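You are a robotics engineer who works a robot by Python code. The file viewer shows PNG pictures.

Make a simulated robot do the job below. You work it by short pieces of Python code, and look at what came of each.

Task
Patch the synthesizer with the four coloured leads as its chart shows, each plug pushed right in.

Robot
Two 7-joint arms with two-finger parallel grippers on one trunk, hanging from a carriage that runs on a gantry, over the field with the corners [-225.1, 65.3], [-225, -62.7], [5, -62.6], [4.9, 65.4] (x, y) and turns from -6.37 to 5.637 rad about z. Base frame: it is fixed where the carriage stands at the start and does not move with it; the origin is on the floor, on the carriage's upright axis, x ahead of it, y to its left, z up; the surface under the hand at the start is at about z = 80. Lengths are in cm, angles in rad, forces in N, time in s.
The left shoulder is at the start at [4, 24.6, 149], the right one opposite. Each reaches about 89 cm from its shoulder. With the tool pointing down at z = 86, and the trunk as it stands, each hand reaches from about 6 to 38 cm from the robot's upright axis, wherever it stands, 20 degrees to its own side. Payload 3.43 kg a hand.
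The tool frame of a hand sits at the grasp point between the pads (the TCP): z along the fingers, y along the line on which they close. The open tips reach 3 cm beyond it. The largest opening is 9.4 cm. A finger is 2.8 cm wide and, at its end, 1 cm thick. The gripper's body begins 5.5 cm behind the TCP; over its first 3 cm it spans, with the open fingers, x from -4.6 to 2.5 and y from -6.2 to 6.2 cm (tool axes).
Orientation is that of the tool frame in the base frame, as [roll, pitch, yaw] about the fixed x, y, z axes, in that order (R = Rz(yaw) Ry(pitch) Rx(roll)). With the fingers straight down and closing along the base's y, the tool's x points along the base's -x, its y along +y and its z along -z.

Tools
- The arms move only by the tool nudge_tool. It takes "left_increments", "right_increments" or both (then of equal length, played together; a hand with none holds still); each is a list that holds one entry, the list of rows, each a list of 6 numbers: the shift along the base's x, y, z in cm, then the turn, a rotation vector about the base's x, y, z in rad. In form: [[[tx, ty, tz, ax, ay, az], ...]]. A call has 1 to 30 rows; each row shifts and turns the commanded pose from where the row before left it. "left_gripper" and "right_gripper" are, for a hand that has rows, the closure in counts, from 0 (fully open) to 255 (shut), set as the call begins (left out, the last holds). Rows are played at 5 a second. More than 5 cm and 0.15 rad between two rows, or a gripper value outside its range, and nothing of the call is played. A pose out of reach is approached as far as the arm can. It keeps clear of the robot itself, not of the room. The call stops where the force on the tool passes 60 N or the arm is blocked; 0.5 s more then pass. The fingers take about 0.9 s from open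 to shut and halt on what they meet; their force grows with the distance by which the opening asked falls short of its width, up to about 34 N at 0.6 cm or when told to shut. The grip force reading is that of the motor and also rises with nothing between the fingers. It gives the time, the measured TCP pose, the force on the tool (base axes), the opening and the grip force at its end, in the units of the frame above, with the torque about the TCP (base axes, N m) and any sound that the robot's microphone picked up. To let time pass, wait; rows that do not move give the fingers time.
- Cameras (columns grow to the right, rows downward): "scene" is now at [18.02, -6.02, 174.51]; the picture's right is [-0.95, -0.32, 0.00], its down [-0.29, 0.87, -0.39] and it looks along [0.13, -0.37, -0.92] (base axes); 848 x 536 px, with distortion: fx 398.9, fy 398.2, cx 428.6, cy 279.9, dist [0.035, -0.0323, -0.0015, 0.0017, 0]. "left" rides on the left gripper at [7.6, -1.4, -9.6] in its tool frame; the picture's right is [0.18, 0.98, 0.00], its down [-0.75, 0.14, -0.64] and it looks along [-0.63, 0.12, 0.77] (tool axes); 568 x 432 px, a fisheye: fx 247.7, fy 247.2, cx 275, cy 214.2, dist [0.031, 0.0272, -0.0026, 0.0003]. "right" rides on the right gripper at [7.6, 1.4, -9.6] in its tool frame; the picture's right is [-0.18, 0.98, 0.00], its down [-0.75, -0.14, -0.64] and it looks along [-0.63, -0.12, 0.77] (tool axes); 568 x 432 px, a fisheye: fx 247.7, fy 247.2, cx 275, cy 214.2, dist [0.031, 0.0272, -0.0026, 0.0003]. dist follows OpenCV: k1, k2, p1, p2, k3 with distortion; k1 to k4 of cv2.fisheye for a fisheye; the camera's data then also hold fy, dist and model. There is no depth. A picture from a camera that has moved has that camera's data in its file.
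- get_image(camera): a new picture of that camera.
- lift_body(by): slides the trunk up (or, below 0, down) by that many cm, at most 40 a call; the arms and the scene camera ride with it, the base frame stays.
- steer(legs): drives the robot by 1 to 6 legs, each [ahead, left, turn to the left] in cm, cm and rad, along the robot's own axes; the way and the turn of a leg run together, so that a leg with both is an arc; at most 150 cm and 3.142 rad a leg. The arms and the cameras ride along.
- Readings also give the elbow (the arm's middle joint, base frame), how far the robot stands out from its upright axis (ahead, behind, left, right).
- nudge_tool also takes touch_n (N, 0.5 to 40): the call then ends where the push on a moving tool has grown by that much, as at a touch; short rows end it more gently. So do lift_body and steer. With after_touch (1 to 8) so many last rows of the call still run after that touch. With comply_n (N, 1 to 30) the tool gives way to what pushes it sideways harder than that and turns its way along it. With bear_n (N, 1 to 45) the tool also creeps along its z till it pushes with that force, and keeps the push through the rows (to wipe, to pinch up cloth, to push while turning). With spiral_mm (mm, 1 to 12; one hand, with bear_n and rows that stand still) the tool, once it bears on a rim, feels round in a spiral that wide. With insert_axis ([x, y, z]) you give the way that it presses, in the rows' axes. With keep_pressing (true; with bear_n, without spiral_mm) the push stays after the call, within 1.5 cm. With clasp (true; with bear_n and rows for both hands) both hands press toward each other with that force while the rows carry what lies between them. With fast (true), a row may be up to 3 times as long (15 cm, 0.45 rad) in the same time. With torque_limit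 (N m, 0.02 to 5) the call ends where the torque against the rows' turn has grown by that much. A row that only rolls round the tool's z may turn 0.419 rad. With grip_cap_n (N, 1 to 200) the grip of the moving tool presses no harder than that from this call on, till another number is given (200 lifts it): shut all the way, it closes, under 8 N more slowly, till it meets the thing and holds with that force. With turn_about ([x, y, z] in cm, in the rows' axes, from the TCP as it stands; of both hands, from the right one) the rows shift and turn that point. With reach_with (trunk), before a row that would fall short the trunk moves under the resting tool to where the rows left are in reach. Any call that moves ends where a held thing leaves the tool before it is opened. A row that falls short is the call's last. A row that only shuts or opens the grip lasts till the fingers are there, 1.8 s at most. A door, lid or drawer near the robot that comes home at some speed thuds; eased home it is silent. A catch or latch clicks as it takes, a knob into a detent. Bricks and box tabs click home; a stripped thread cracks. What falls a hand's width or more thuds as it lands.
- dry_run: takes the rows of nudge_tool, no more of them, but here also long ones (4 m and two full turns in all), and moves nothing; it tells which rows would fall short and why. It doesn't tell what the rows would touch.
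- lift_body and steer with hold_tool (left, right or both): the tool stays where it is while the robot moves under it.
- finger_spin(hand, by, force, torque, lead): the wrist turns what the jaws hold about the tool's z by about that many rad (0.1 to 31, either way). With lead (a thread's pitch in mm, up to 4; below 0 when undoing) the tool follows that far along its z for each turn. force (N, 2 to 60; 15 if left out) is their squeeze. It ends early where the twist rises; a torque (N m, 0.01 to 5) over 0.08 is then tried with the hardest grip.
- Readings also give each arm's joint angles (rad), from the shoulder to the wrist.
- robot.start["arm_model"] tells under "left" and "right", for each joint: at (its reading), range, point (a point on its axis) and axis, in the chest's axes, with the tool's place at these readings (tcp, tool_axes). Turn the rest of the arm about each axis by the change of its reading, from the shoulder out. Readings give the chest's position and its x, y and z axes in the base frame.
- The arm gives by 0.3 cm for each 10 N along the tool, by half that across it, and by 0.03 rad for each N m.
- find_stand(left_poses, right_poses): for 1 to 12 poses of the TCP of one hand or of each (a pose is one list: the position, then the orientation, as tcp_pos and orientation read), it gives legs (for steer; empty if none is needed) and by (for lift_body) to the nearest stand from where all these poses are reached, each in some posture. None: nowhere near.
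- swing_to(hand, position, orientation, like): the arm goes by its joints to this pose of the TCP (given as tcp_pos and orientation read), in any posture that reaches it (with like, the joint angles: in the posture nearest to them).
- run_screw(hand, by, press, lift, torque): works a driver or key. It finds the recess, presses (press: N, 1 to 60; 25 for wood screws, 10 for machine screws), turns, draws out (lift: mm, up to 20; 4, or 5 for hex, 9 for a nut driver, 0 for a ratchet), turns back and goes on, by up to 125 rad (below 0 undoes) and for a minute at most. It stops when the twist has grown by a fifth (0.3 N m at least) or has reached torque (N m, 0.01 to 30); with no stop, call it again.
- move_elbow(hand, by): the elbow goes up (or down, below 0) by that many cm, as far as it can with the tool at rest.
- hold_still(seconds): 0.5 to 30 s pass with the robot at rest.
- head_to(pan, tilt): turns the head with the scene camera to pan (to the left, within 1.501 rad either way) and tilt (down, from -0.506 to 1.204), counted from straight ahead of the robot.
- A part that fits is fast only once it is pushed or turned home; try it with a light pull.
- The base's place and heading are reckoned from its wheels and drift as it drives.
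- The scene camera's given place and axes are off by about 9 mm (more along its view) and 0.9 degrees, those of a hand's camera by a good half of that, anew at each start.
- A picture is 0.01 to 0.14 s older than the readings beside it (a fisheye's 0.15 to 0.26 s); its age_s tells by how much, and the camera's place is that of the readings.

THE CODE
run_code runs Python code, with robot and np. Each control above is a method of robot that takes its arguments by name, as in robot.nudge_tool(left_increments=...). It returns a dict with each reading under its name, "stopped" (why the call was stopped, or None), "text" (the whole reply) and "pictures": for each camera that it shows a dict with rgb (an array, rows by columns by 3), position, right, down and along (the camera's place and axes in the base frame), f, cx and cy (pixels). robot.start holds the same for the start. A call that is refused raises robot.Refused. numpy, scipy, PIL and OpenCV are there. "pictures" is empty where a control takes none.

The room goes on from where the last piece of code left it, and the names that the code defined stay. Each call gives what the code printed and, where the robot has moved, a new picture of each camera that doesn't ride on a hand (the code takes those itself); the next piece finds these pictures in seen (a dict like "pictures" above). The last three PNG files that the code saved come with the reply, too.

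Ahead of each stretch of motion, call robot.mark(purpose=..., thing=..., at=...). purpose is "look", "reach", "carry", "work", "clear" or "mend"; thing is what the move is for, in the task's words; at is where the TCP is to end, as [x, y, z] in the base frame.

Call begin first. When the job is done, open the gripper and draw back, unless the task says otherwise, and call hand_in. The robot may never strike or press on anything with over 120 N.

Request:
begin()

```text
The code runs in /workdir/runs/start0.
time_s: 0.0
left_tcp_pos: [45.77, -7.0, 113.3]
left_orientation: [3.141, 0.001, 3.141]
left_wrist_force: [0.1, 0.1, -0.5]
left_wrist_torque: [0.0, -0.01, -0.03]
left_opening: 9.41
left_grasp_force: 0.0
left_joint angles: [0.449, -0.218, -0.73, 1.511, 0.344, -2.009, 0.431]
left_elbow: [20.18, 15.21, 120.6]
right_tcp_pos: [28.94, -43.56, 114.47]
right_orientation: [3.141, 0.002, 3.141]
right_wrist_force: [0.0, -0.2, 0.6]
right_wrist_torque: [-0.01, 0.0, -0.03]
right_opening: 9.41
right_grasp_force: 0.0
right_joint angles: [-0.213, 1.782, -0.229, 2.243, -1.093, -0.103, 2.215]
right_elbow: [8.06, -58.04, 154.64]
trunk travel left (down, up): [-64.3, 13.8]
robot x, y, heading: [0.45, 0.03, -0.003]
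stands out: [50.9, 9.4, 31.5, 65.7]
chest position: [0.05, -0.0, 148.92]
chest axes: [[1.0, 0.0, 0.0], [0.0, 1.0, 0.0], [0.0, 0.0, 1.0]]
head pan, tilt: [-1.248, 1.166]
at 0 s; pictures: scene
```

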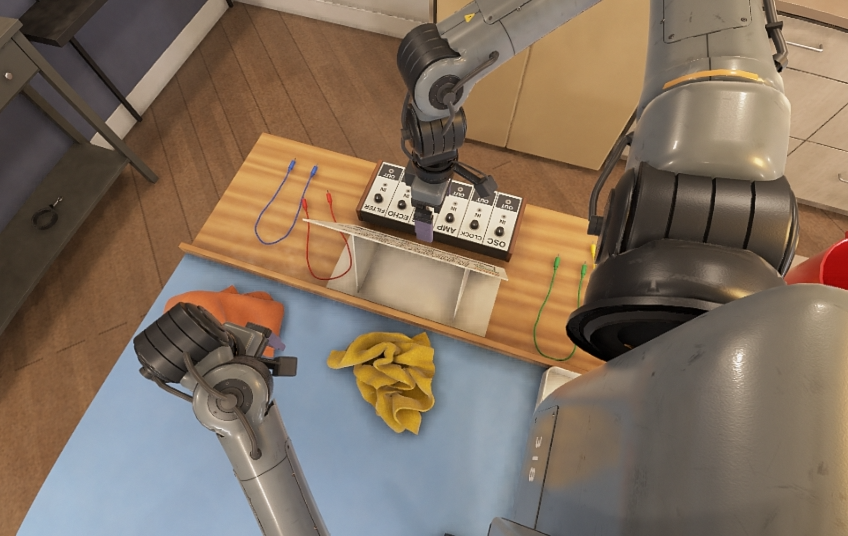

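```python
from PIL import Image
import cv2
print(robot.start.keys())
print(robot.start['arm_model'])
def save(p,name,scale=1,crop=None):
    im=Image.fromarray(p['rgb'])
    if crop: im=im.crop(crop)
    if scale!=1: im=im.resize((int(im.width*scale),int(im.height*scale)),Image.LANCZOS)
    im.save(name)
P={}
for c in ['scene','left','right']:
    r=robot.get_image(camera=c); P[c]=r['pictures'][c]
    print({k:v for k,v in P[c].items() if k!='rgb'})
    save(P[c],c+'.png',2)
```

```text
dict_keys(['stopped', 'text', 'time_s', 'left_tcp_pos', 'left_orientation', 'left_wrist_force', 'left_wrist_torque', 'left_opening', 'left_grasp_force', 'left_joint angles', 'left_elbow', 'right_tcp_pos', 'right_orientation', 'right_wrist_force', 'right_wrist_torque', 'right_opening', 'right_grasp_force', 'right_joint angles', 'right_elbow', 'trunk travel left (down, up)', 'robot x, y, heading', 'stands out', 'chest position', 'chest axes', 'head pan, tilt', 'pictures', 'arm_model'])
{'left': {'at': [0.4482, -0.21869, -0.72972, 1.51111, 0.34383, -2.00957, 0.43145], 'range': [[-1.15192, 2.96706], [-0.40143, 2.56563], [-2.56563, 2.56563], [0.03491, 2.51327], [-1.46608, 1.46608], [-2.00713, 2.00713], [-3.00197, 3.00197]], 'point': [[4.0, 17.32, 0.0], [4.0, 24.62, 0.0], [8.3, 22.41, -8.94], [20.24, 15.24, -28.39], [39.37, -4.07, -19.9], [45.79, -7.03, -16.57], [45.79, -7.03, -22.07]], 'axis': [[0.0, -1.0, 0.0], [0.9012, 0.0, 0.4333], [-0.423, 0.2169, 0.8798], [-0.6709, -0.7276, -0.1432], [-0.386, 0.1777, 0.9052], [-0.4182, -0.9084, 0.0], [-0.0001, 0.0001, 1.0]], 'slides': [False, False, False, False, False, False, False], 'tcp': [45.79, -7.03, -35.57], 'tool_axes': [[-1.0, 0.0001, -0.0001], [0.0001, 1.0, -0.0001], [0.0001, -0.0001, -1.0]]}, 'right': {'at': [-0.21223, 1.78146, -0.22934, 2.24222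, -1.09223, -0.1028, 2.215], 'range': [[-1.15192, 2.96706], [-0.40143, 2.56563], [-2.56563, 2.56563], [0.03491, 2.51327], [-1.46608, 1.46608], [-2.00713, 2.00713], [-3.00197, 3.00197]], 'point': [[4.0, -17.32, 0.0], [4.0, -24.62, 0.0], [4.45, -34.56, 2.08], [8.32, -57.9, 5.61], [29.47, -44.22, -7.67], [28.99, -43.58, -15.45], [28.99, -43.58, -20.95]], 'axis': [[0.0, -1.0, 0.0], [-0.9776, 0.0, 0.2106], [0.0441, -0.9779, 0.2045], [0.4228, 0.2037, 0.883], [0.5976, -0.7952, -0.1027], [0.7994, 0.6008, 0.0002], [0.0001, 0.0001, -1.0]], 'slides': [False, False, False, False, False, False, False], 'tcp': [28.99, -43.57, -34.45], 'tool_axes': [[-1.0, -0.0003, -0.0001], [-0.0003, 1.0, 0.0001], [0.0001, 0.0001, -1.0]]}}
{'position': array([ 18.02,  -6.02, 174.51]), 'right': array([-0.9485, -0.3169,  0.    ]), 'down': array([-0.2912,  0.8715, -0.3947]), 'along': array([ 0.1251, -0.3744, -0.9188]), 'f': 398.9, 'cx': 428.6, 'cy': 279.9, 'fy': 398.2, 'dist': array([ 0.035 , -0.0323, -0.0015,  0.0017,  0.    ]), 'model': 'radial', 'age_s': 0.038}
{'position': array([ 38.23,  -8.59, 123.2 ]), 'right': array([-0.183 ,  0.9831, -0.0014]), 'down': array([0.7537, 0.1412, 0.6418]), 'along': array([ 0.6311,  0.1165, -0.7669]), 'f': 247.7, 'cx': 275.0, 'cy': 214.2, 'fy': 247.2, 'dist': array([ 0.031 ,  0.0272, -0.0026,  0.0003]), 'model': 'fisheye', 'age_s': 0.241}
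{'position': array([ 21.28, -42.14, 124.27]), 'right': array([1.834e-01, 9.831e-01, 1.000e-04]), 'down': array([ 0.7539, -0.1407,  0.6417]), 'along': array([ 0.6308, -0.1177, -0.767 ]), 'f': 247.7, 'cx': 275.0, 'cy': 214.2, 'fy': 247.2, 'dist': array([ 0.031 ,  0.0272, -0.0026,  0.0003]), 'model': 'fisheye', 'age_s': 0.232}
at 0 s; pictures: scene.png, left.png, right.png
```

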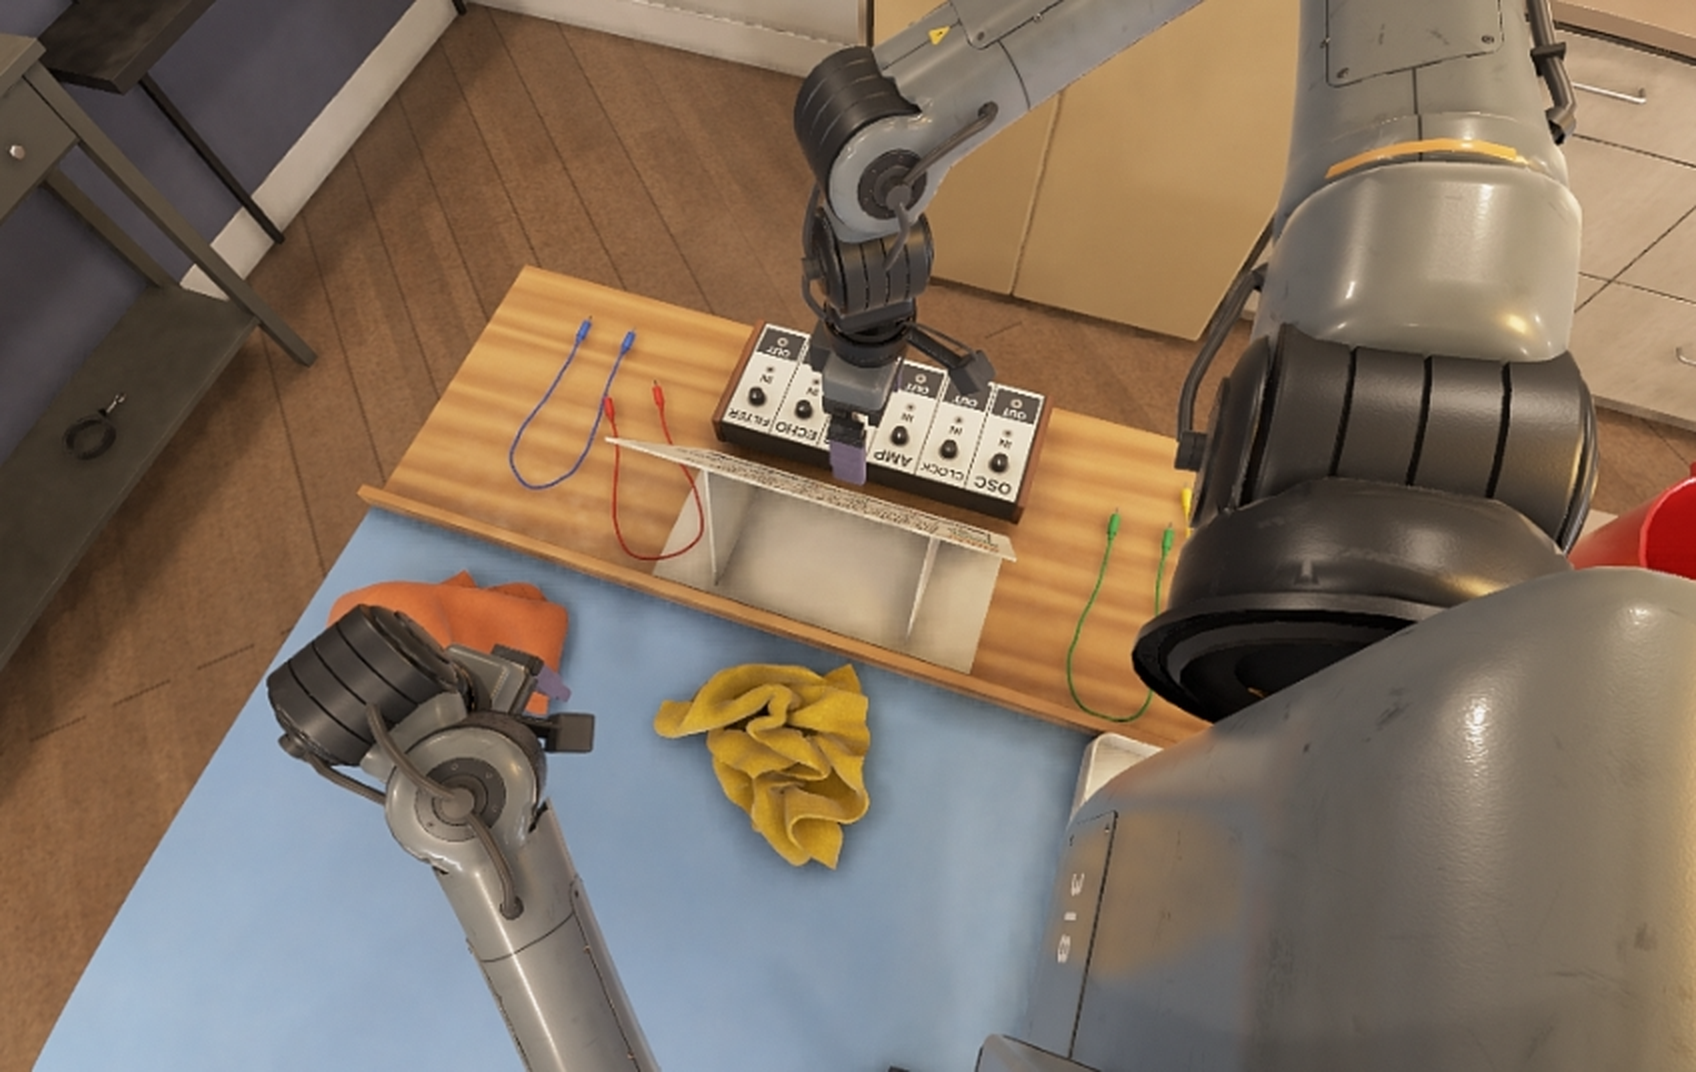

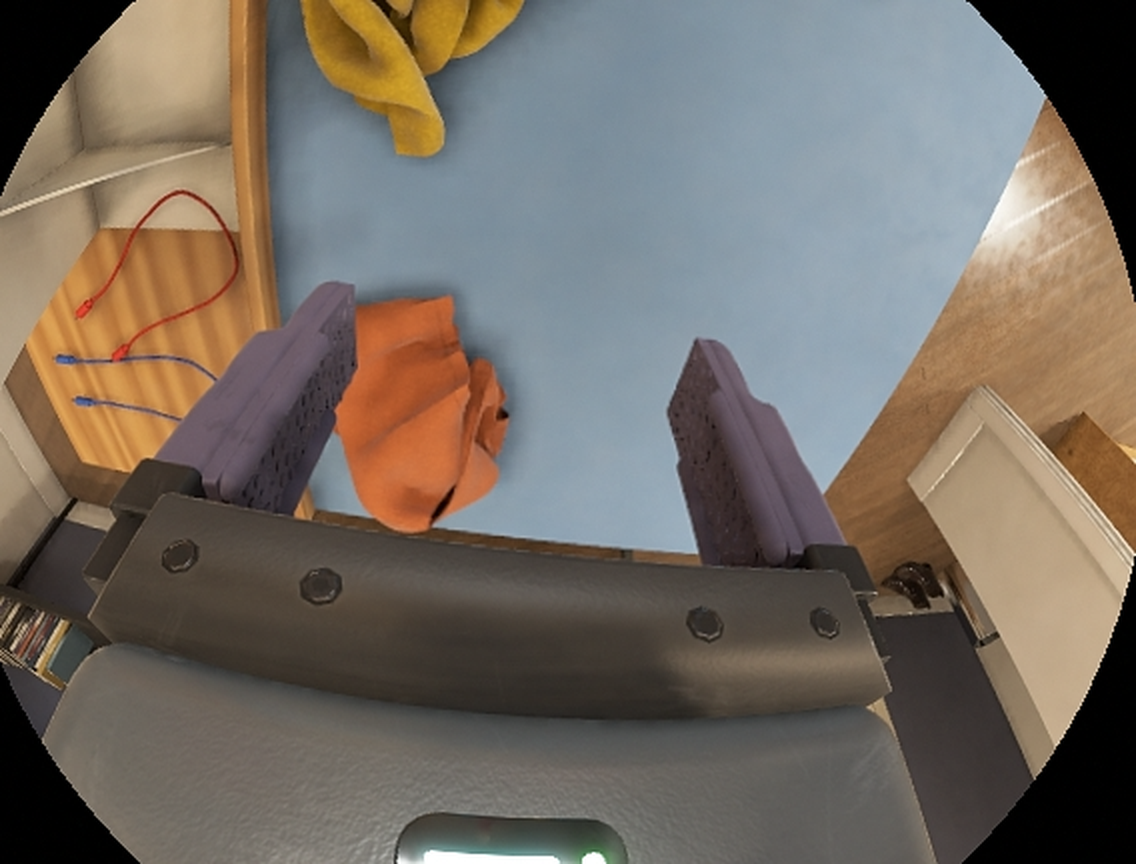

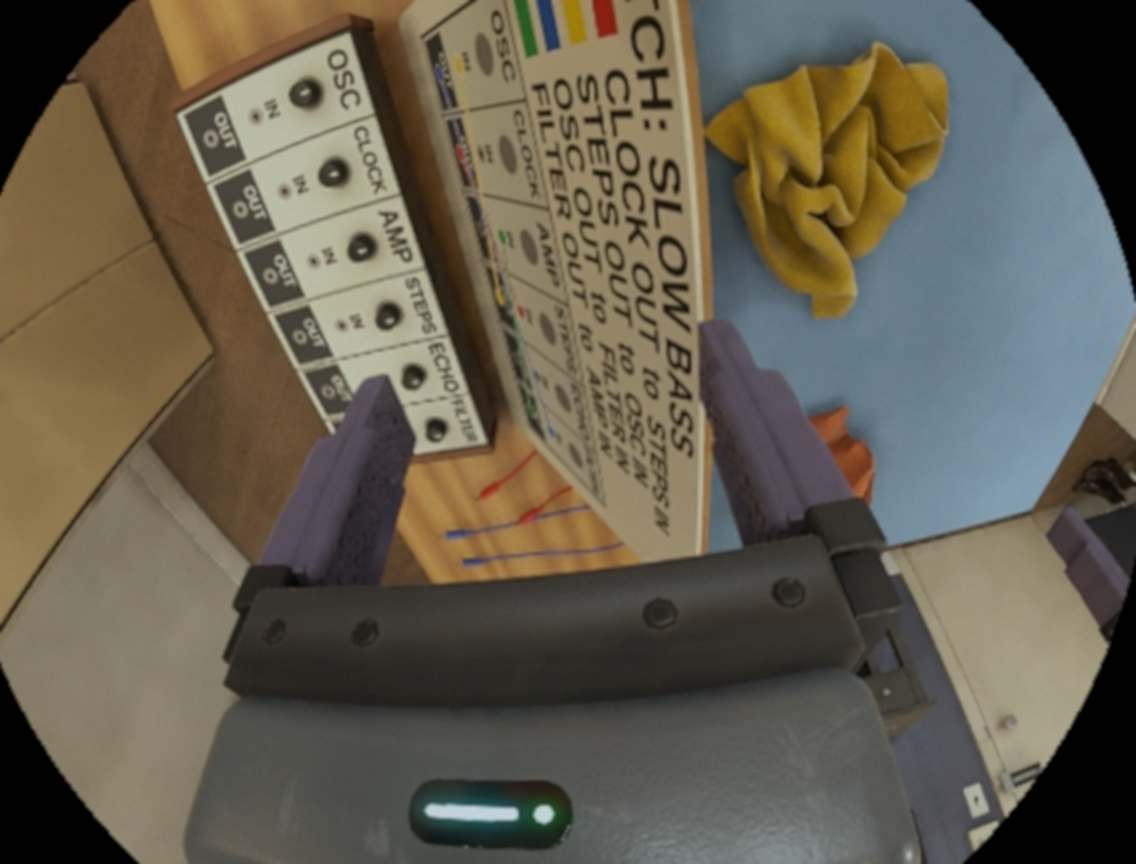

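```python
from scipy.spatial.transform import Rotation as Rot
def Kof(p): return np.array([[p['f'],0,p['cx']],[0,p['fy'],p['cy']],[0,0,1.]])
def Rof(p): return np.array([p['right'],p['down'],p['along']]).T
def ray(p,uv):
    uv=np.array(uv,float).reshape(-1,1,2)
    if p['model']=='fisheye': n=cv2.fisheye.undistortPoints(uv,Kof(p),np.array(p['dist'],float))
    else: n=cv2.undistortPoints(uv,Kof(p),np.array(p['dist'],float))
    n=n.reshape(-1,2); d=np.c_[n,np.ones(len(n))]@Rof(p).T
    return d/np.linalg.norm(d,axis=1,keepdims=True)
def proj(p,X):
    X=np.array(X,float).reshape(-1,3); c=(X-p['position'])@Rof(p)
    if p['model']=='fisheye':
        r=np.hypot(c[:,0],c[:,1])+1e-12; th=np.arctan2(r,c[:,2]); k=p['dist']
        td=th*(1+k[0]*th**2+k[1]*th**4+k[2]*th**6+k[3]*th**8)
        return np.c_[p['f']*td*c[:,0]/r+p['cx'],p['fy']*td*c[:,1]/r+p['cy']]
    k1,k2,p1,p2,k3=p['dist']; x=c[:,0]/c[:,2]; y=c[:,1]/c[:,2]; r2=x*x+y*y
    g=1+k1*r2+k2*r2**2+k3*r2**3
    return np.c_[p['f']*(x*g+2*p1*x*y+p2*(r2+2*x*x))+p['cx'],p['fy']*(y*g+p1*(r2+2*y*y)+2*p2*x*y)+p['cy']]
def onz(p,uv,z):
    d=ray(p,uv); return p['position']+d*((z-p['position'][2])/d[:,2:3])
def tri(obs):
    A=np.zeros((3,3));b=np.zeros(3);L=[]
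    for p,uv in obs:
        d=ray(p,uv)[0]; M=np.eye(3)-np.outer(d,d); A+=M; b+=M@p['position']; L.append((M,p['position']))
    X=np.linalg.solve(A,b); return X,[float(np.linalg.norm(M@(X-o))) for M,o in L]
def planeview(p,o,ex,ey,w,h,s):
    # o: top-left; ex: right; ey: down; s px per cm
    u,v=np.meshgrid(np.arange(int(w*s))/s,np.arange(int(h*s))/s)
    X=np.array(o)+u[...,None]*np.array(ex)+v[...,None]*np.array(ey)
    q=proj(p,X.reshape(-1,3)).astype(np.float32).reshape(u.shape+(2,))
    return cv2.remap(p['rgb'],q[...,0],q[...,1],cv2.INTER_CUBIC)
def lookview(p,target,up,fov,n=900):
    a=np.array(target,float)-p['position']; a/=np.linalg.norm(a); r=np.cross(a,up); r/=np.linalg.norm(r); d=np.cross(a,r)
    t=np.tan(fov/2)
    return planeview(p,p['position']+a-t*r-t*d,r,d,2*t,2*t,n/(2*t))
np.set_printoptions(precision=2,suppress=True,linewidth=150)
S0,R0,L0=P['scene'],P['right'],P['left']
Image.fromarray(lookview(R0,[30,-35,95],[0,1,0],1.6,1100)).save('a.png')
save(S0,'b.png',5,(340,140,620,370))
save(S0,'c.png',5,(170,120,400,310))
for n,a,b in [('osc out',(1016,404),(211,139)),('osc in',(1008,433),(256,117)),('clock in',(958,420),(285,191)),('amp out',(921,378),(271,278)),('amp in',(911,407),(314,261)),('corner',(1017,502),(350,33)),('corner f',(724,420),(487,443)),('blue1',(584,330),(473,562)),('blue2',(628,342),(457,535)),('red',(658,394),(491,490))]:
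    print(n,tri([(S0,np.array(a)/2),(R0,np.array(b)/2)]))
for n,a,b in [('blue1',(584,330),(84,402)),('blue2',(628,342),(66,359)),('red',(658,394),(85,308)),('red2',(610,408),(122,352))]:
    print(n,tri([(S0,np.array(a)/2),(L0,np.array(b)/2)]))
```

```text
osc out (array([ 17.37, -73.2 ,  80.86]), [0.27482007313585566, 0.27482007313586276])
osc in (array([ 17.51, -65.08,  85.63]), [0.38321718485003176, 0.3832171848500182])
clock in (array([ 23.5 , -59.66,  94.14]), [0.12348793326188323, 0.12348793326186934])
amp out (array([ 29.43, -64.88,  92.5 ]), [0.23517656163403808, 0.2351765616340545])
amp in (array([ 29.5 , -61.38,  91.34]), [0.11649896751109194, 0.1164989675110808])
corner (array([ 14.14, -55.38,  86.19]), [0.48813760117394084, 0.4881376011739259])
corner f (array([ 52.07, -54.3 ,  87.8 ]), [0.1010147826640639, 0.10101478266408112])
blue1 (array([ 78.31, -64.39,  83.05]), [0.20420176946673022, 0.20420176946674543])
blue2 (array([ 71.56, -64.53,  83.12]), [0.12301398947365026, 0.12301398947368182])
red (array([ 63.97, -57.75,  82.92]), [0.3470329479985196, 0.3470329479985162])
blue1 (array([ 77.91, -64.31,  83.58]), [0.14452147723161937, 0.1445214772316371])
blue2 (array([ 71.22, -64.5 ,  83.41]), [0.20520279458433227, 0.2052027945843215])
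red (array([ 63.94, -58.22,  82.75]), [0.29149319531687273, 0.29149319531687673])
red2 (array([ 69.19, -53.94,  83.02]), [0.13985981839886066, 0.13985981839886977])
at 0 s; pictures: a.png, b.png, c.png
```

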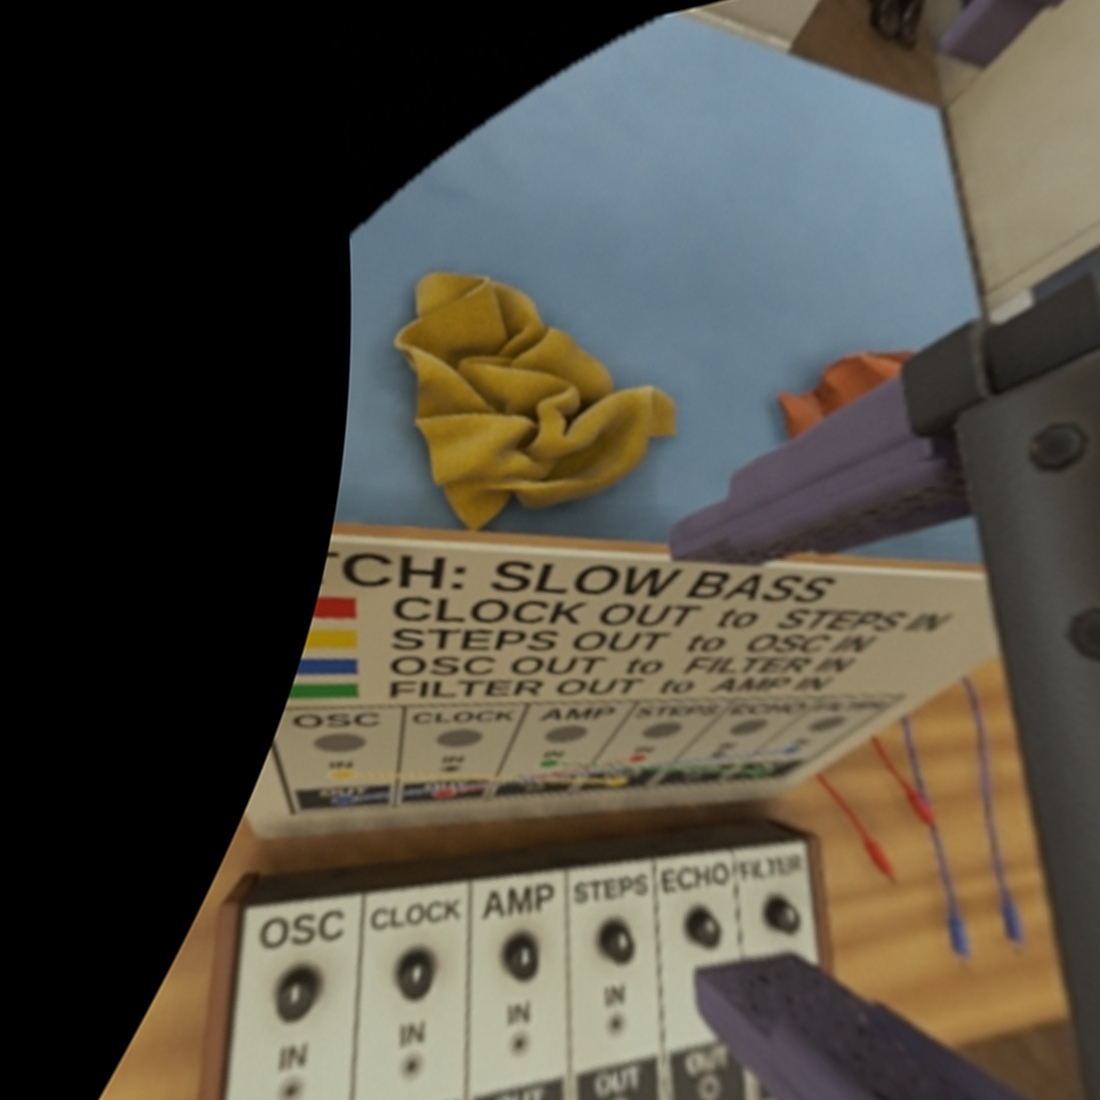

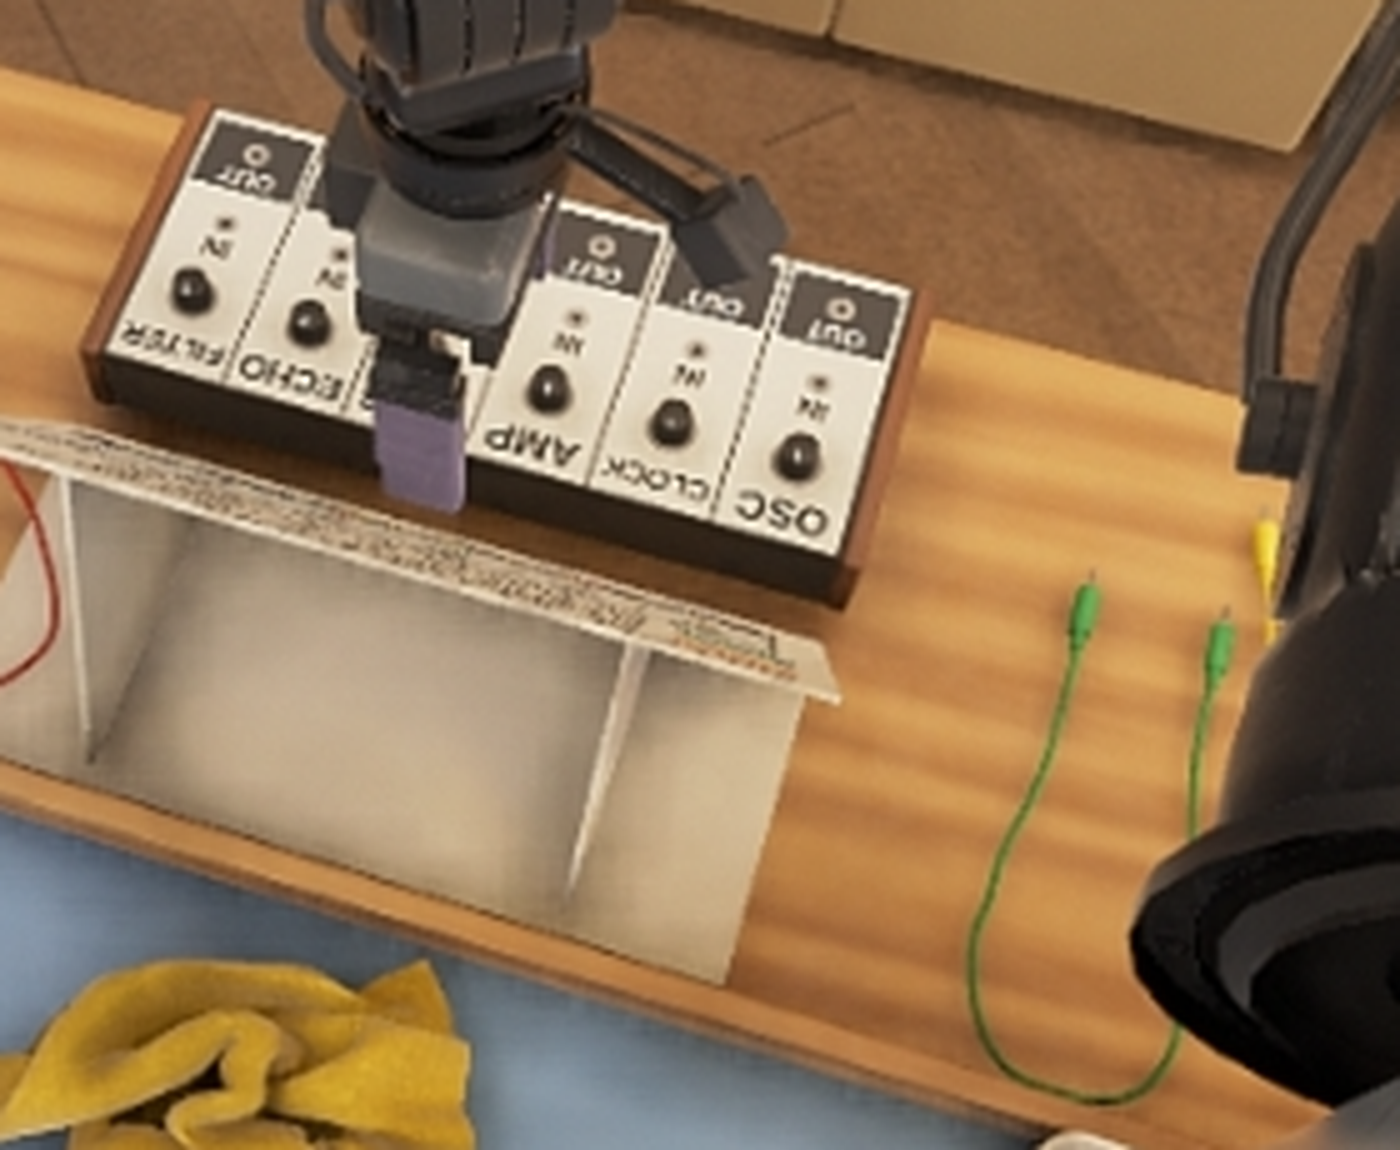

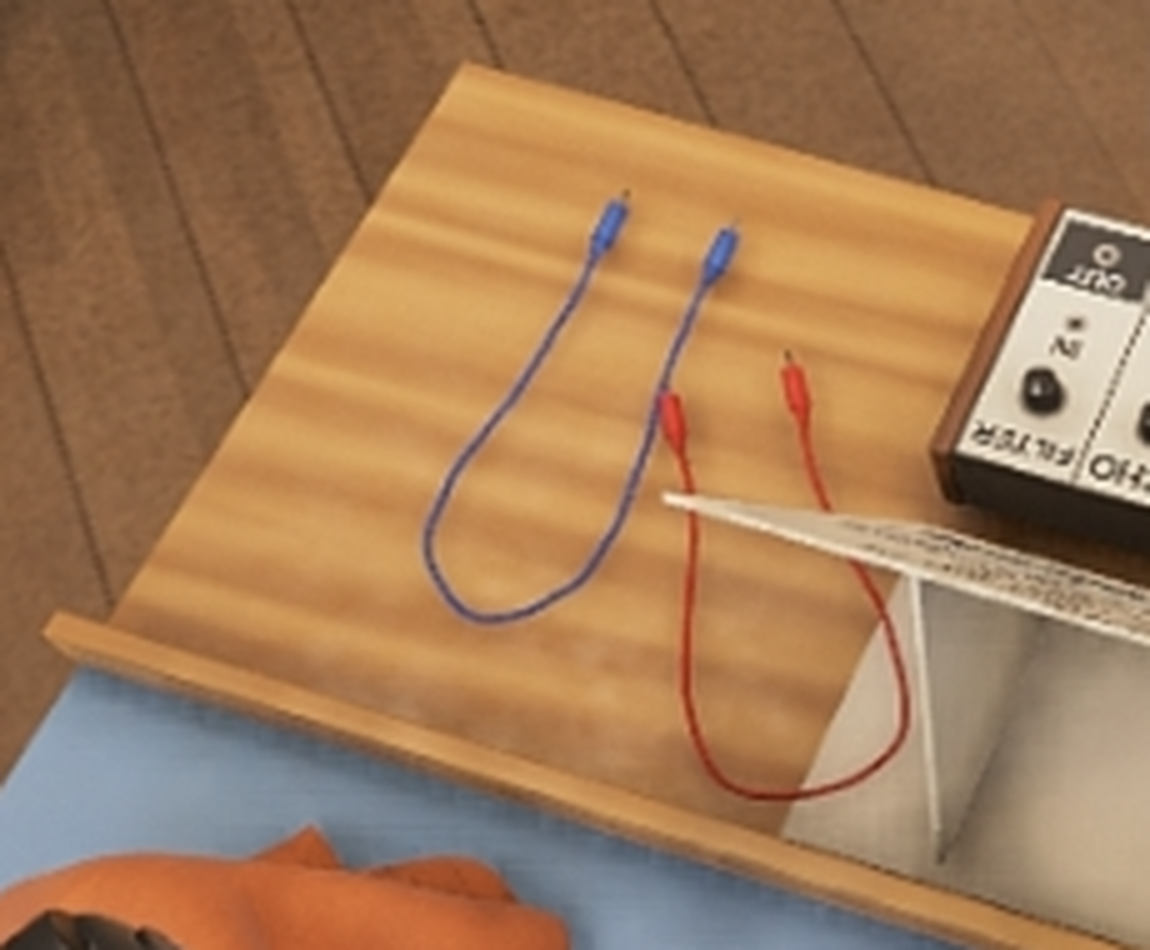

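```python
from PIL import ImageDraw
def Rm(o): return Rot.from_euler('xyz',o).as_matrix()
def grid(img,s,x0,y0,dx,dy,step=1,lab=1):
    im=Image.fromarray(img); d=ImageDraw.Draw(im,'RGBA')
    for i in np.arange(0,im.width/s,step):
        d.line([(i*s,0),(i*s,im.height)],fill=(0,255,255,70)); 
        if round(i/step)%lab==0: d.text((i*s+2,2),'%g'%(x0+dx*i),fill=(255,255,0,255))
    for j in np.arange(0,im.height/s,step):
        d.line([(0,j*s),(im.width,j*s)],fill=(0,255,255,70)); 
        if round(j/step)%lab==0: d.text((2,j*s+2),'%g'%(y0+dy*j),fill=(255,255,0,255))
    return np.array(im)
st=robot.start
ims=[]
for h,p in [('left',L0),('right',R0)]:
    T=np.array(st[h+'_tcp_pos']);R=Rm(st[h+'_orientation'])
    print(h,(p['position']-T)@R, R.T@Rof(p))
    for y in (-4.7,4.7):
        im=planeview(p,T+R@np.array([-4,y,5]),R[:,0],-R[:,2],8,11,50)
        im=np.clip(im*1.7,0,255).astype(np.uint8)
        ims.append(grid(im,50,-4,5,1,-1))
Image.fromarray(np.hstack(ims)).save('a.png')
Image.fromarray(grid(planeview(S0,[-30,-20,83],[1,0,0],[0,-1,0],125,60,13),13,-30,-20,1,-1,5)).save('b.png')
print('chart top', tri([(S0,(303,220)),(R0,(350,280))]), ray(R0,[(346,5),(351,150),(349,275)]))
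for z in (104,108,112): print(z,onz(S0,[(303,220),(508,280)],z), onz(R0,[(346,5),(351,150),(349,275)],z))
print(onz(S0,[(361,217),(509,261),(379,160),(526,197)],88))
```

```text
left [ 7.53 -1.59 -9.91] [[ 0.18 -0.75 -0.63]
 [ 0.98  0.14  0.12]
 [ 0.   -0.64  0.77]]
right [ 7.64  1.42 -9.81] [[-0.18 -0.76 -0.63]
 [ 0.98 -0.14 -0.12]
 [ 0.   -0.64  0.77]]
chart top (array([ 54.9 , -37.64, 103.93]), [1.7882785364830869, 1.788278536483075]) [[-0.09  0.26 -0.96]
 [ 0.45  0.22 -0.87]
 [ 0.82  0.14 -0.56]]
104 [[ 56.29 -39.27 104.  ]
 [ 13.16 -39.56 104.  ]] [[ 19.46 -36.57 104.  ]
 [ 31.7  -37.03 104.  ]
 [ 51.   -36.97 104.  ]]
108 [[ 54.12 -37.38 108.  ]
 [ 13.44 -37.65 108.  ]] [[ 19.82 -37.67 108.  ]
 [ 29.64 -38.03 108.  ]
 [ 45.14 -37.99 108.  ]]
112 [[ 51.95 -35.5  112.  ]
 [ 13.71 -35.75 112.  ]] [[ 20.18 -38.77 112.  ]
 [ 27.59 -39.04 112.  ]
 [ 39.27 -39.01 112.  ]]
[[ 51.5  -52.29  88.  ]
 [ 13.04 -52.09  88.  ]
 [ 53.69 -70.47  88.  ]
 [ 13.37 -71.32  88.  ]]
at 0 s; pictures: a.png, b.png
```

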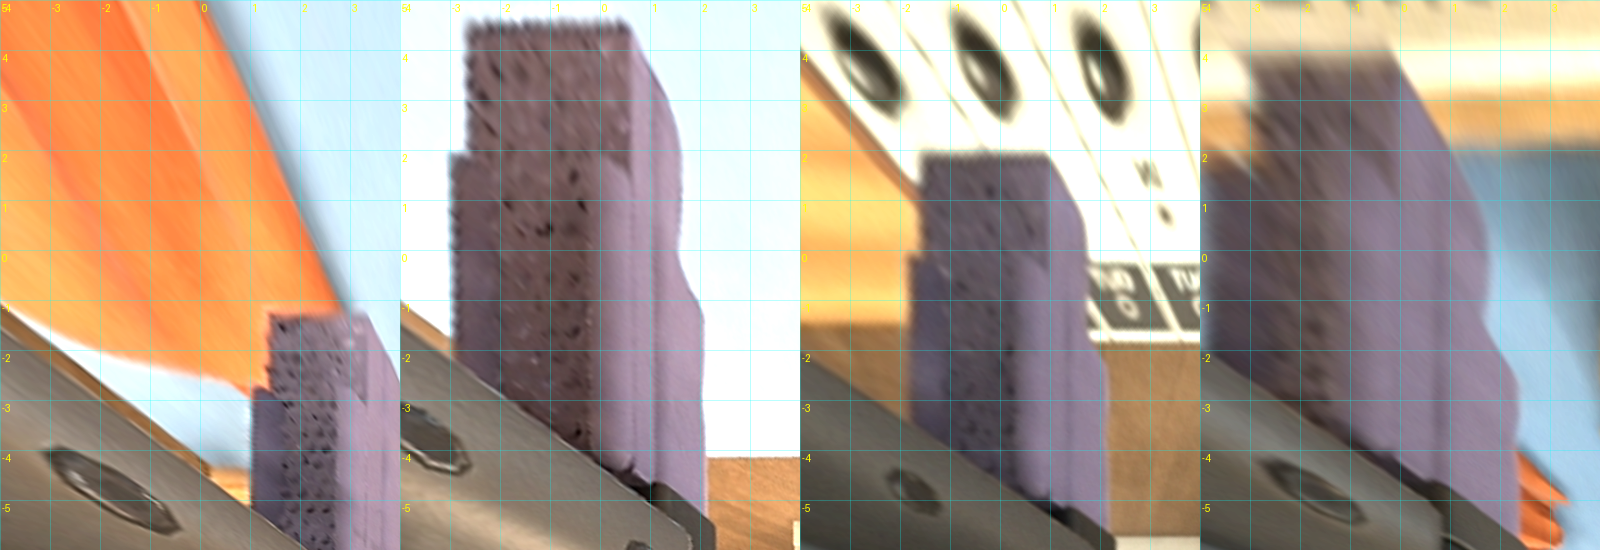

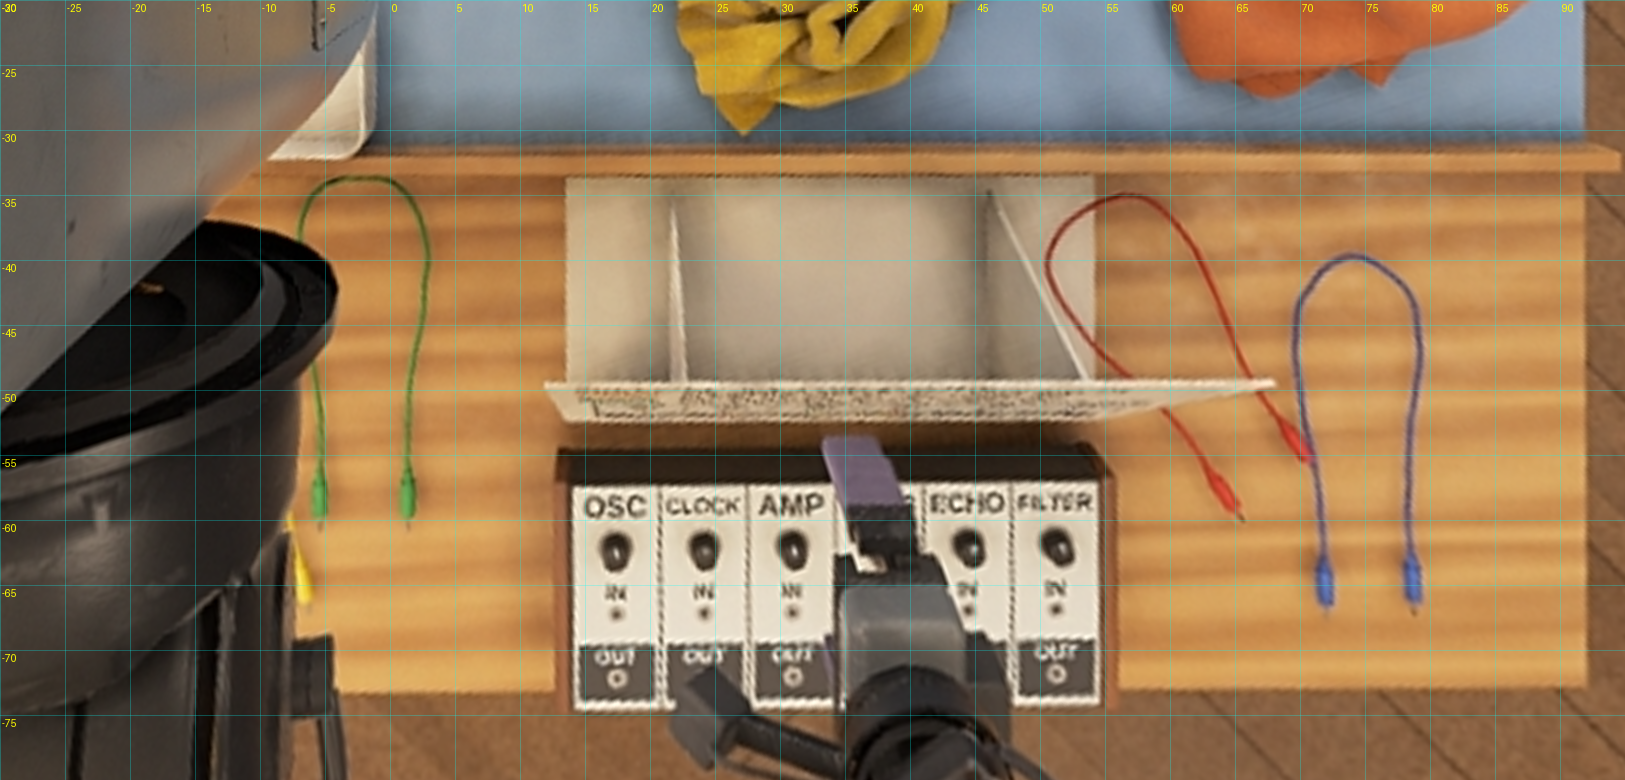

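```python
from scipy.optimize import least_squares
import time
AM=robot.start['arm_model']
def rod(a,t):
    K=np.array([[0,-a[2],a[1]],[a[2],0,-a[0]],[-a[1],a[0],0]]); return np.eye(3)+np.sin(t)*K+(1-np.cos(t))*K@K
_M={h:{k:np.array(AM[h][k],float) for k in ['at','range','point','axis','tcp','tool_axes']} for h in AM}
for h in _M: _M[h]['axis']/=np.linalg.norm(_M[h]['axis'],axis=1,keepdims=True)
def fk(h,q):
    m=_M[h]; R=np.eye(3); t=np.zeros(3); pts=[];ax=[]
    for i in range(7):
        pts.append(R@m['point'][i]+t); ax.append(R@m['axis'][i])
        Ri=rod(m['axis'][i],q[i]-m['at'][i]); ti=m['point'][i]-Ri@m['point'][i]
        t=R@ti+t; R=R@Ri
    return R@m['tcp']+t, R@m['tool_axes'].T, np.array(pts), np.array(ax)
def rv(R): return cv2.Rodrigues(np.ascontiguousarray(R))[0].ravel()
def ik(h,p,R,q0,it=60,cen=0.15):
    m=_M[h]; q=np.array(q0,float); lo,hi=m['range'].T; mid=(lo+hi)/2; w=(hi-lo)/2
    for k in range(it):
        P_,R_,pts,ax=fk(h,q)
        e=np.r_[(p-P_)/30,rv(R@R_.T)]
        J=np.vstack([np.cross(ax,P_-pts).T/30,ax.T])
        Ji=J.T@np.linalg.inv(J@J.T+1e-3*np.eye(6))
        dq=Ji@e
        if k<it-8: dq+=(np.eye(7)-Ji@J)@(-cen*4*((q-mid)/w)**5/w)
        n=np.abs(dq).max()
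        if n>0.3: dq*=0.3/n
        q=np.clip(q+dq,lo,hi)
    P_,R_,pts,ax=fk(h,q)
    return q,np.linalg.norm(p-P_)+30*np.linalg.norm(rv(R@R_.T)),np.min(np.minimum(q-lo,hi-q)),pts
def Rz(a): return rod([0,0,1],a)
def Rx(a): return rod([1,0,0],a)
def Ry(a): return rod([0,1,0],a)
def frame(a,u,th):
    # a: pin direction, u: perpendicular, from plug toward hand; camera on the cable side
    a=np.array(a,float);a/=np.linalg.norm(a);u=np.array(u,float);u=u-a*(a@u);u/=np.linalg.norm(u)
    z=a*np.cos(th)-u*np.sin(th); x=-(a*np.sin(th)+u*np.cos(th))
    return np.array([x,np.cross(z,x),z]).T
th=np.radians(78)
picks={'r1':(64,-58,.55),'r2':(69.3,-54,.55),'b1':(72,-64.5,0),'b2':(78.5,-64.5,0),'g1':(1.3,-58,0),'g2':(-5.5,-58,0),'y1':(-6.8,-64.5,.2),'y2':(-13.5,-66,.2)}
jk={'oi':(17.5,-64.5,88),'oo':(17.5,-69.5,87),'fi':(49.5,-64.5,88),'fo':(49.5,-69.5,87)}
poses={}
for k,(x,y,a) in picks.items():
    R=frame([np.sin(a),-np.cos(a),0],[0,0,1],th); poses[k]=(np.array([x,y,83])-2.4*R[:,2],R)
for k,X in jk.items():
    R=frame([0,np.sin(.17),-np.cos(.17)],[0,-1,0],th); poses[k]=(np.array(X)+[0,0,1.6]-2.4*R[:,2],R)
rng=np.random.default_rng(0)
t0=time.time()
def best(h,p,R,n=4):
    lo,hi=_M[h]['range'].T; b=(-1,None,None)
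    for i in range(n):
        q0=(lo+hi)/2+(hi-lo)*rng.uniform(-.3,.3,7)
        q,e,mg,pts=ik(h,p,R,q0,40)
        if e<.3 and mg>b[0]: b=(mg,q,pts)
    return b
keys=['r1','b2','g1','y2','oi','fo']
for h,x,y,hd,z in [('right',5,-62,.4,145),('right',5,-62,.8,145),('right',5,-62,1.1,145),('right',5,-62,.8,138),('right',5,-50,.8,142),('left',5,-62,-1.57,145),('left',5,-50,-1.57,142),('left',5,-55,-2.1,142),('left',5,-55,-1.1,142)]:
    out=[]
    for k in keys:
        p,R=poses[k]; b=best(h,Rz(-hd)@(p-[x,y,z]),Rz(-hd)@R); out.append(b[0])
    print(h,x,y,hd,z,np.array(out),time.time()-t0)
print(onz(S0,[(510,149),(598,169),(468,141),(400,38),(240,2),(100,145),(155,181),(140,121),(800,203)],0))
```

```text
right 5 -62 0.4 145 [ 0.46 -1.    0.35 -1.    0.34  0.83] 0.19202375411987305
right 5 -62 0.8 145 [0.56 0.52 0.39 0.34 0.37 0.67] 0.369901180267334
right 5 -62 1.1 145 [0.61 0.68 0.02 0.02 0.37 0.48] 0.5486111640930176
right 5 -62 0.8 138 [0.34 0.39 0.2  0.25 0.22 0.55] 0.7328641414642334
right 5 -50 0.8 142 [0.53 0.59 0.05 0.4  0.37 0.51] 0.9171342849731445
left 5 -62 -1.57 145 [ 0.87  0.39  0.31  0.18 -1.   -1.  ] 1.095634937286377
left 5 -50 -1.57 142 [ 0.77  0.63  0.24  0.25 -1.   -1.  ] 1.2734496593475342
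left 5 -55 -2.1 142 [ 0.39  0.    0.34  0.05 -1.   -1.  ] 1.4531350135803223
left 5 -55 -1.1 142 [ 0.64  0.6   0.35  0.17 -1.   -1.  ] 1.6319012641906738
[[  24.22 -165.78    0.  ]
 [ -23.65 -167.14    0.  ]
 [  47.73 -163.96    0.  ]
 [ 112.23 -230.14    0.  ]
 [ 226.39 -229.43    0.  ]
 [ 240.17  -96.34    0.  ]
 [ 197.01  -85.13    0.  ]
 [ 228.98 -118.28    0.  ]
 [-125.31 -178.05    0.  ]]
at 0 s; pictures: none, as the robot has not moved
```

```python
th=np.radians(82)
for k,(x,y,a) in picks.items():
    R=frame([np.sin(a),-np.cos(a),0],[0,0,1],th); poses[k]=(np.array([x,y,83])-2.6*R[:,2],R)
for k,X in jk.items():
    R=frame([0,np.sin(.17),-np.cos(.17)],[0,-1,0],th); poses[k]=(np.array(X)+[0,0,2]-2.6*R[:,2],R)
def eul(R): return Rot.from_matrix(R).as_euler('xyz')
def pl(p,R): return [float(v) for v in np.r_[p,eul(R)]]
r=robot.find_stand(right_poses=[pl(*poses[k]) for k in poses]); print(r['text'])
for x,y,hd,z in [(4.5,-62,.75,149),(4.5,-62,.75,145),(4.5,-55,.7,145),(4.5,-50,.7,145)]:
    print('stand',x,y,hd,z)
    for k in ['r1','b2','g1','y2','oi','oo','fi','fo']:
        p,R=poses[k]; pc=Rz(-hd)@(p-[x,y,z]); Rc=Rz(-hd)@R
        sols=[]
        for i in range(10):
            b=best('right',pc,Rc,1)
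            if b[0]>0.1 and not any(np.abs(b[1]-s[1]).max()<.7 for s in sols): sols.append(b)
        r=robot.find_stand(right_poses=[pl(pc+[0.05,0,148.92],Rc)])
        print(k,r.get('legs'),r.get('by'))
        for b in sols: print('     ',round(b[0],2),b[1],'elbow',Rz(hd)@b[2][3]+[x,y,z])
```

```text
legs: [[4.95, -45.01, 0.0], [0.0, 0.0, 0.524]]
by: -20.0
stand 4.5 -62 0.75 149
r1 [] -10.0
      0.39 [ 0.26 -0.01  0.19  1.04  0.65 -1.23  0.97] elbow [ 32.94 -69.45 117.06]
      0.12 [ 1.   -0.28  1.89  0.99  0.81 -0.09 -0.51] elbow [ 39.95 -53.67 130.24]
      0.59 [ 0.18  0.19  0.04  1.11 -0.16 -1.32  1.85] elbow [ 35.3  -75.88 116.86]
b2 [[4.94, -7.51, 0.0]] -20.0
g1 [] 0.0
      0.24 [-0.45 -0.09 -1.22  1.36  1.22 -1.15  2.37] elbow [ 10.22 -82.33 118.39]
      0.42 [ 0.1   0.06 -1.55  1.41 -1.04 -1.34 -1.39] elbow [ 26.07 -74.07 115.18]
y2 [] -10.0
      0.23 [-0.6  -0.18 -1.47  1.03  1.14 -0.96  2.6 ] elbow [  4.76 -83.12 121.7 ]
      0.36 [-0.2  -0.05 -1.91  1.22  0.41 -1.41 -2.63] elbow [ 15.47 -79.34 116.18]
      0.27 [-0.04 -0.14 -1.93  1.18 -0.64 -1.37 -1.6 ] elbow [ 17.27 -73.52 115.9 ]
oi [] -10.0
      0.42 [-0.43  0.5  -1.28  1.05  1.04  1.04 -2.49] elbow [ 24.49 -95.54 120.29]
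      0.49 [-0.66  0.32 -0.3   1.1  -0.91  1.07  2.37] elbow [ 17.98 -96.39 121.54]
oo [] -10.0
      0.44 [-0.53  0.44 -1.09  0.91  1.03  1.25 -2.44] elbow [ 21.54 -96.24 120.87]
      0.53 [-0.62  0.4  -0.42  0.97 -0.9   1.25  2.33] elbow [ 20.6  -97.07 121.56]
fi [] -10.0
      0.64 [-0.11  0.63 -0.9   0.74  0.83  1.3  -2.05] elbow [ 35.47 -91.33 120.13]
fo [] -20.0
      0.52 [-0.15  0.59 -0.73  0.61  0.69  1.49 -2.14] elbow [ 34.22 -91.27 119.64]
stand 4.5 -62 0.75 145
r1 [] -10.0
      0.56 [ 0.14  0.16  0.08  1.28 -0.06 -1.45  1.73] elbow [ 33.76 -76.15 112.36]
      0.41 [ 0.24  0.01  0.12  1.18  0.83 -1.36  0.84] elbow [ 32.77 -70.32 112.82]
      0.53 [ 1.09  0.68 -1.9   1.15 -0.93 -0.2  -2.44] elbow [ 55.17 -74.56 131.16]
b2 [[4.94, -0.01, 0.0]] -20.0
      0.42 [ 0.65  0.33  0.21  0.46  0.01 -1.21  1.94] elbow [ 47.99 -71.15 121.45]
g1 [] 0.0
      0.44 [-0.11  0.17 -1.4   1.64 -0.51 -1.57 -2.04] elbow [ 23.84 -81.49 111.24]
      0.16 [-0.11  0.07 -1.7   1.54  1.19 -1.56  2.84] elbow [ 20.83 -79.69 111.23]
y2 [] -10.0
      0.17 [-0.81 -0.23 -1.25  1.17  1.28 -0.72  2.22] elbow [  0.41 -84.96 121.92]
      0.32 [-0.09 -0.08 -1.84  1.33 -0.73 -1.52 -1.59] elbow [ 17.34 -75.68 111.71]
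      0.38 [-0.14 -0.02 -1.96  1.39  0.28 -1.54 -2.47] elbow [ 17.49 -78.74 111.68]
oi [] 0.0
      0.4 [-0.42  0.64 -1.38  1.31  1.03  0.92 -2.6 ] elbow [ 28.09 -98.12 118.38]
      0.34 [-0.81  0.3  -0.17  1.34 -0.92  0.95  2.43] elbow [ 15.01 -98.99 120.46]
oo [] -10.0
      0.41 [-0.54  0.61 -1.23  1.18  1.05  1.08 -2.52] elbow [ 25.4  -99.53 119.28]
fi [] -10.0
      0.57 [-0.16  0.81 -1.    1.03  0.89  1.11 -2.05] elbow [ 37.93 -95.56 119.79]
      0.29 [-0.25  0.6  -0.08  0.94 -1.12  1.06  2.72] elbow [ 34.15 -93.93 117.03]
fo [] -10.0
      0.59 [-0.25  0.75 -0.82  0.9   0.88  1.3  -2.01] elbow [ 35.52 -96.01 118.94]
      0.35 [-0.19  0.7  -0.31  0.78 -1.11  1.31  2.65] elbow [ 36.97 -94.23 118.39]
stand 4.5 -55 0.7 145
r1 [[4.94, -0.01, 0.0]] 0.0
      0.43 [ 0.16  0.03  0.18  1.27  0.79 -1.37  0.76] elbow [ 30.92 -66.97 112.09]
      0.57 [ 0.07  0.19  0.18  1.34 -0.29 -1.44  1.82] elbow [ 32.09 -73.22 112.16]
      0.47 [ 1.06  0.8  -1.87  1.24 -0.91 -0.25 -2.53] elbow [ 54.54 -74.03 131.54]
b2 [[4.94, -0.01, 0.0]] -20.0
      0.47 [ 0.59  0.41  0.19  0.51 -0.25 -1.21  2.11] elbow [ 47.47 -69.39 121.01]
g1 [] 0.0
      0.47 [-0.08  0.29 -1.52  1.73 -0.76 -1.54 -1.74] elbow [ 25.98 -78.02 111.75]
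      0.12 [-0.11  0.22 -1.84  1.66  1.23 -1.52  2.88] elbow [ 22.81 -77.45 111.55]
y2 [] 0.0
      0.22 [-0.89 -0.05 -1.26  1.3   1.24 -0.67  2.25] elbow [  0.8  -84.12 123.08]
      0.21 [-0.17  0.05 -2.18  1.41  0.78 -1.51 -2.79] elbow [ 17.17 -75.47 111.82]
oi [] -10.0
      0.41 [-0.53  0.68 -1.27  1.23  1.05  1.08 -2.52] elbow [ 25.45 -94.54 120.27]
      0.12 [-0.83  0.6  -0.54  1.38 -0.23  1.19  2.88] elbow [ 20.12 -97.43 123.52]
oo [] -10.0
      0.39 [-0.76  0.54 -0.38  1.11 -0.96  1.3   2.3 ] elbow [ 19.96 -95.62 121.51]
      0.41 [-0.65  0.61 -1.06  1.07  1.06  1.29 -2.43] elbow [ 21.94 -95.14 120.81]
fi [] -10.0
      0.34 [-0.18  0.74 -0.35  0.81 -1.11  1.31  2.66] elbow [ 36.3  -89.13 119.07]
      0.55 [-0.22  0.79 -0.88  0.91  0.91  1.3  -1.97] elbow [ 35.02 -90.64 119.56]
fo [] -20.0
      0.54 [-0.34  0.8  -0.6   0.9   0.34  1.47 -2.42] elbow [ 33.77 -92.58 120.59]
      0.32 [-0.08  0.79 -0.67  0.63 -0.99  1.59  2.68] elbow [ 38.48 -88.36 119.74]
stand 4.5 -50 0.7 145
r1 [[4.94, -0.01, 0.0]] 0.0
      0.53 [ 0.01  0.13  0.28  1.41  0.09 -1.43  1.35] elbow [ 29.31 -68.3  111.55]
      0.39 [ 0.15 -0.01  0.34  1.3   0.92 -1.32  0.47] elbow [ 30.11 -61.59 111.97]
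      0.31 [ 0.86  0.94 -1.59  1.3  -0.94 -0.35 -2.69] elbow [ 52.89 -74.73 130.27]
b2 [[4.94, -7.51, 0.0]] -10.0
      0.16 [ 1.04  0.56 -2.41  0.35 -0.66  0.61 -2.11] elbow [ 52.62 -62.79 127.88]
      0.48 [ 0.6   0.32  0.49  0.52  0.45 -1.17  1.27] elbow [ 46.71 -62.54 120.47]
      0.53 [ 0.51  0.47  0.27  0.57 -0.34 -1.21  2.11] elbow [ 46.87 -67.35 120.37]
g1 [] 0.0
      0.21 [-0.85  0.07 -1.02  1.72  1.26 -0.87  2.06] elbow [  4.54 -81.68 121.27]
      0.15 [-0.15  0.3  -1.89  1.71  1.32 -1.45  2.85] elbow [ 23.46 -75.71 112.32]
      0.51 [-0.01  0.42 -1.76  1.83 -0.22 -1.5  -2.04] elbow [ 29.82 -75.45 112.87]
y2 [] 0.0
      0.22 [-0.94  0.05 -1.26  1.34  1.2  -0.64  2.32] elbow [  2.15 -82.58 124.06]
      0.33 [-0.09  0.11 -2.24  1.5   0.17 -1.52 -2.13] elbow [ 20.62 -70.43 111.35]
oi [] -10.0
      0.4 [-0.7   0.67 -1.01  1.19  0.88  1.27 -2.6 ] elbow [ 22.79 -91.72 122.44]
oo [] -10.0
      0.46 [-0.69  0.62 -0.56  0.96 -0.99  1.5   2.19] elbow [ 22.81 -90.67 121.31]
      0.38 [-0.74  0.53 -0.83  0.92  1.09  1.52 -2.31] elbow [ 18.64 -90.04 121.14]
fi [] -10.0
      0.53 [-0.31  0.76 -0.68  0.83  0.82  1.47 -2.  ] elbow [ 33.31 -86.55 119.55]
      0.35 [-0.13  0.81 -0.58  0.7  -1.05  1.54  2.66] elbow [ 38.08 -84.52 120.32]
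fo [] -20.0
      0.34 [-0.31  0.72 -0.55  0.66  0.59  1.66 -2.17] elbow [ 32.71 -85.99 118.89]
      0.19 [-0.07  0.82 -0.81  0.53 -0.8   1.76  2.82] elbow [ 38.62 -83.72 120.07]
at 0 s; pictures: scene
```

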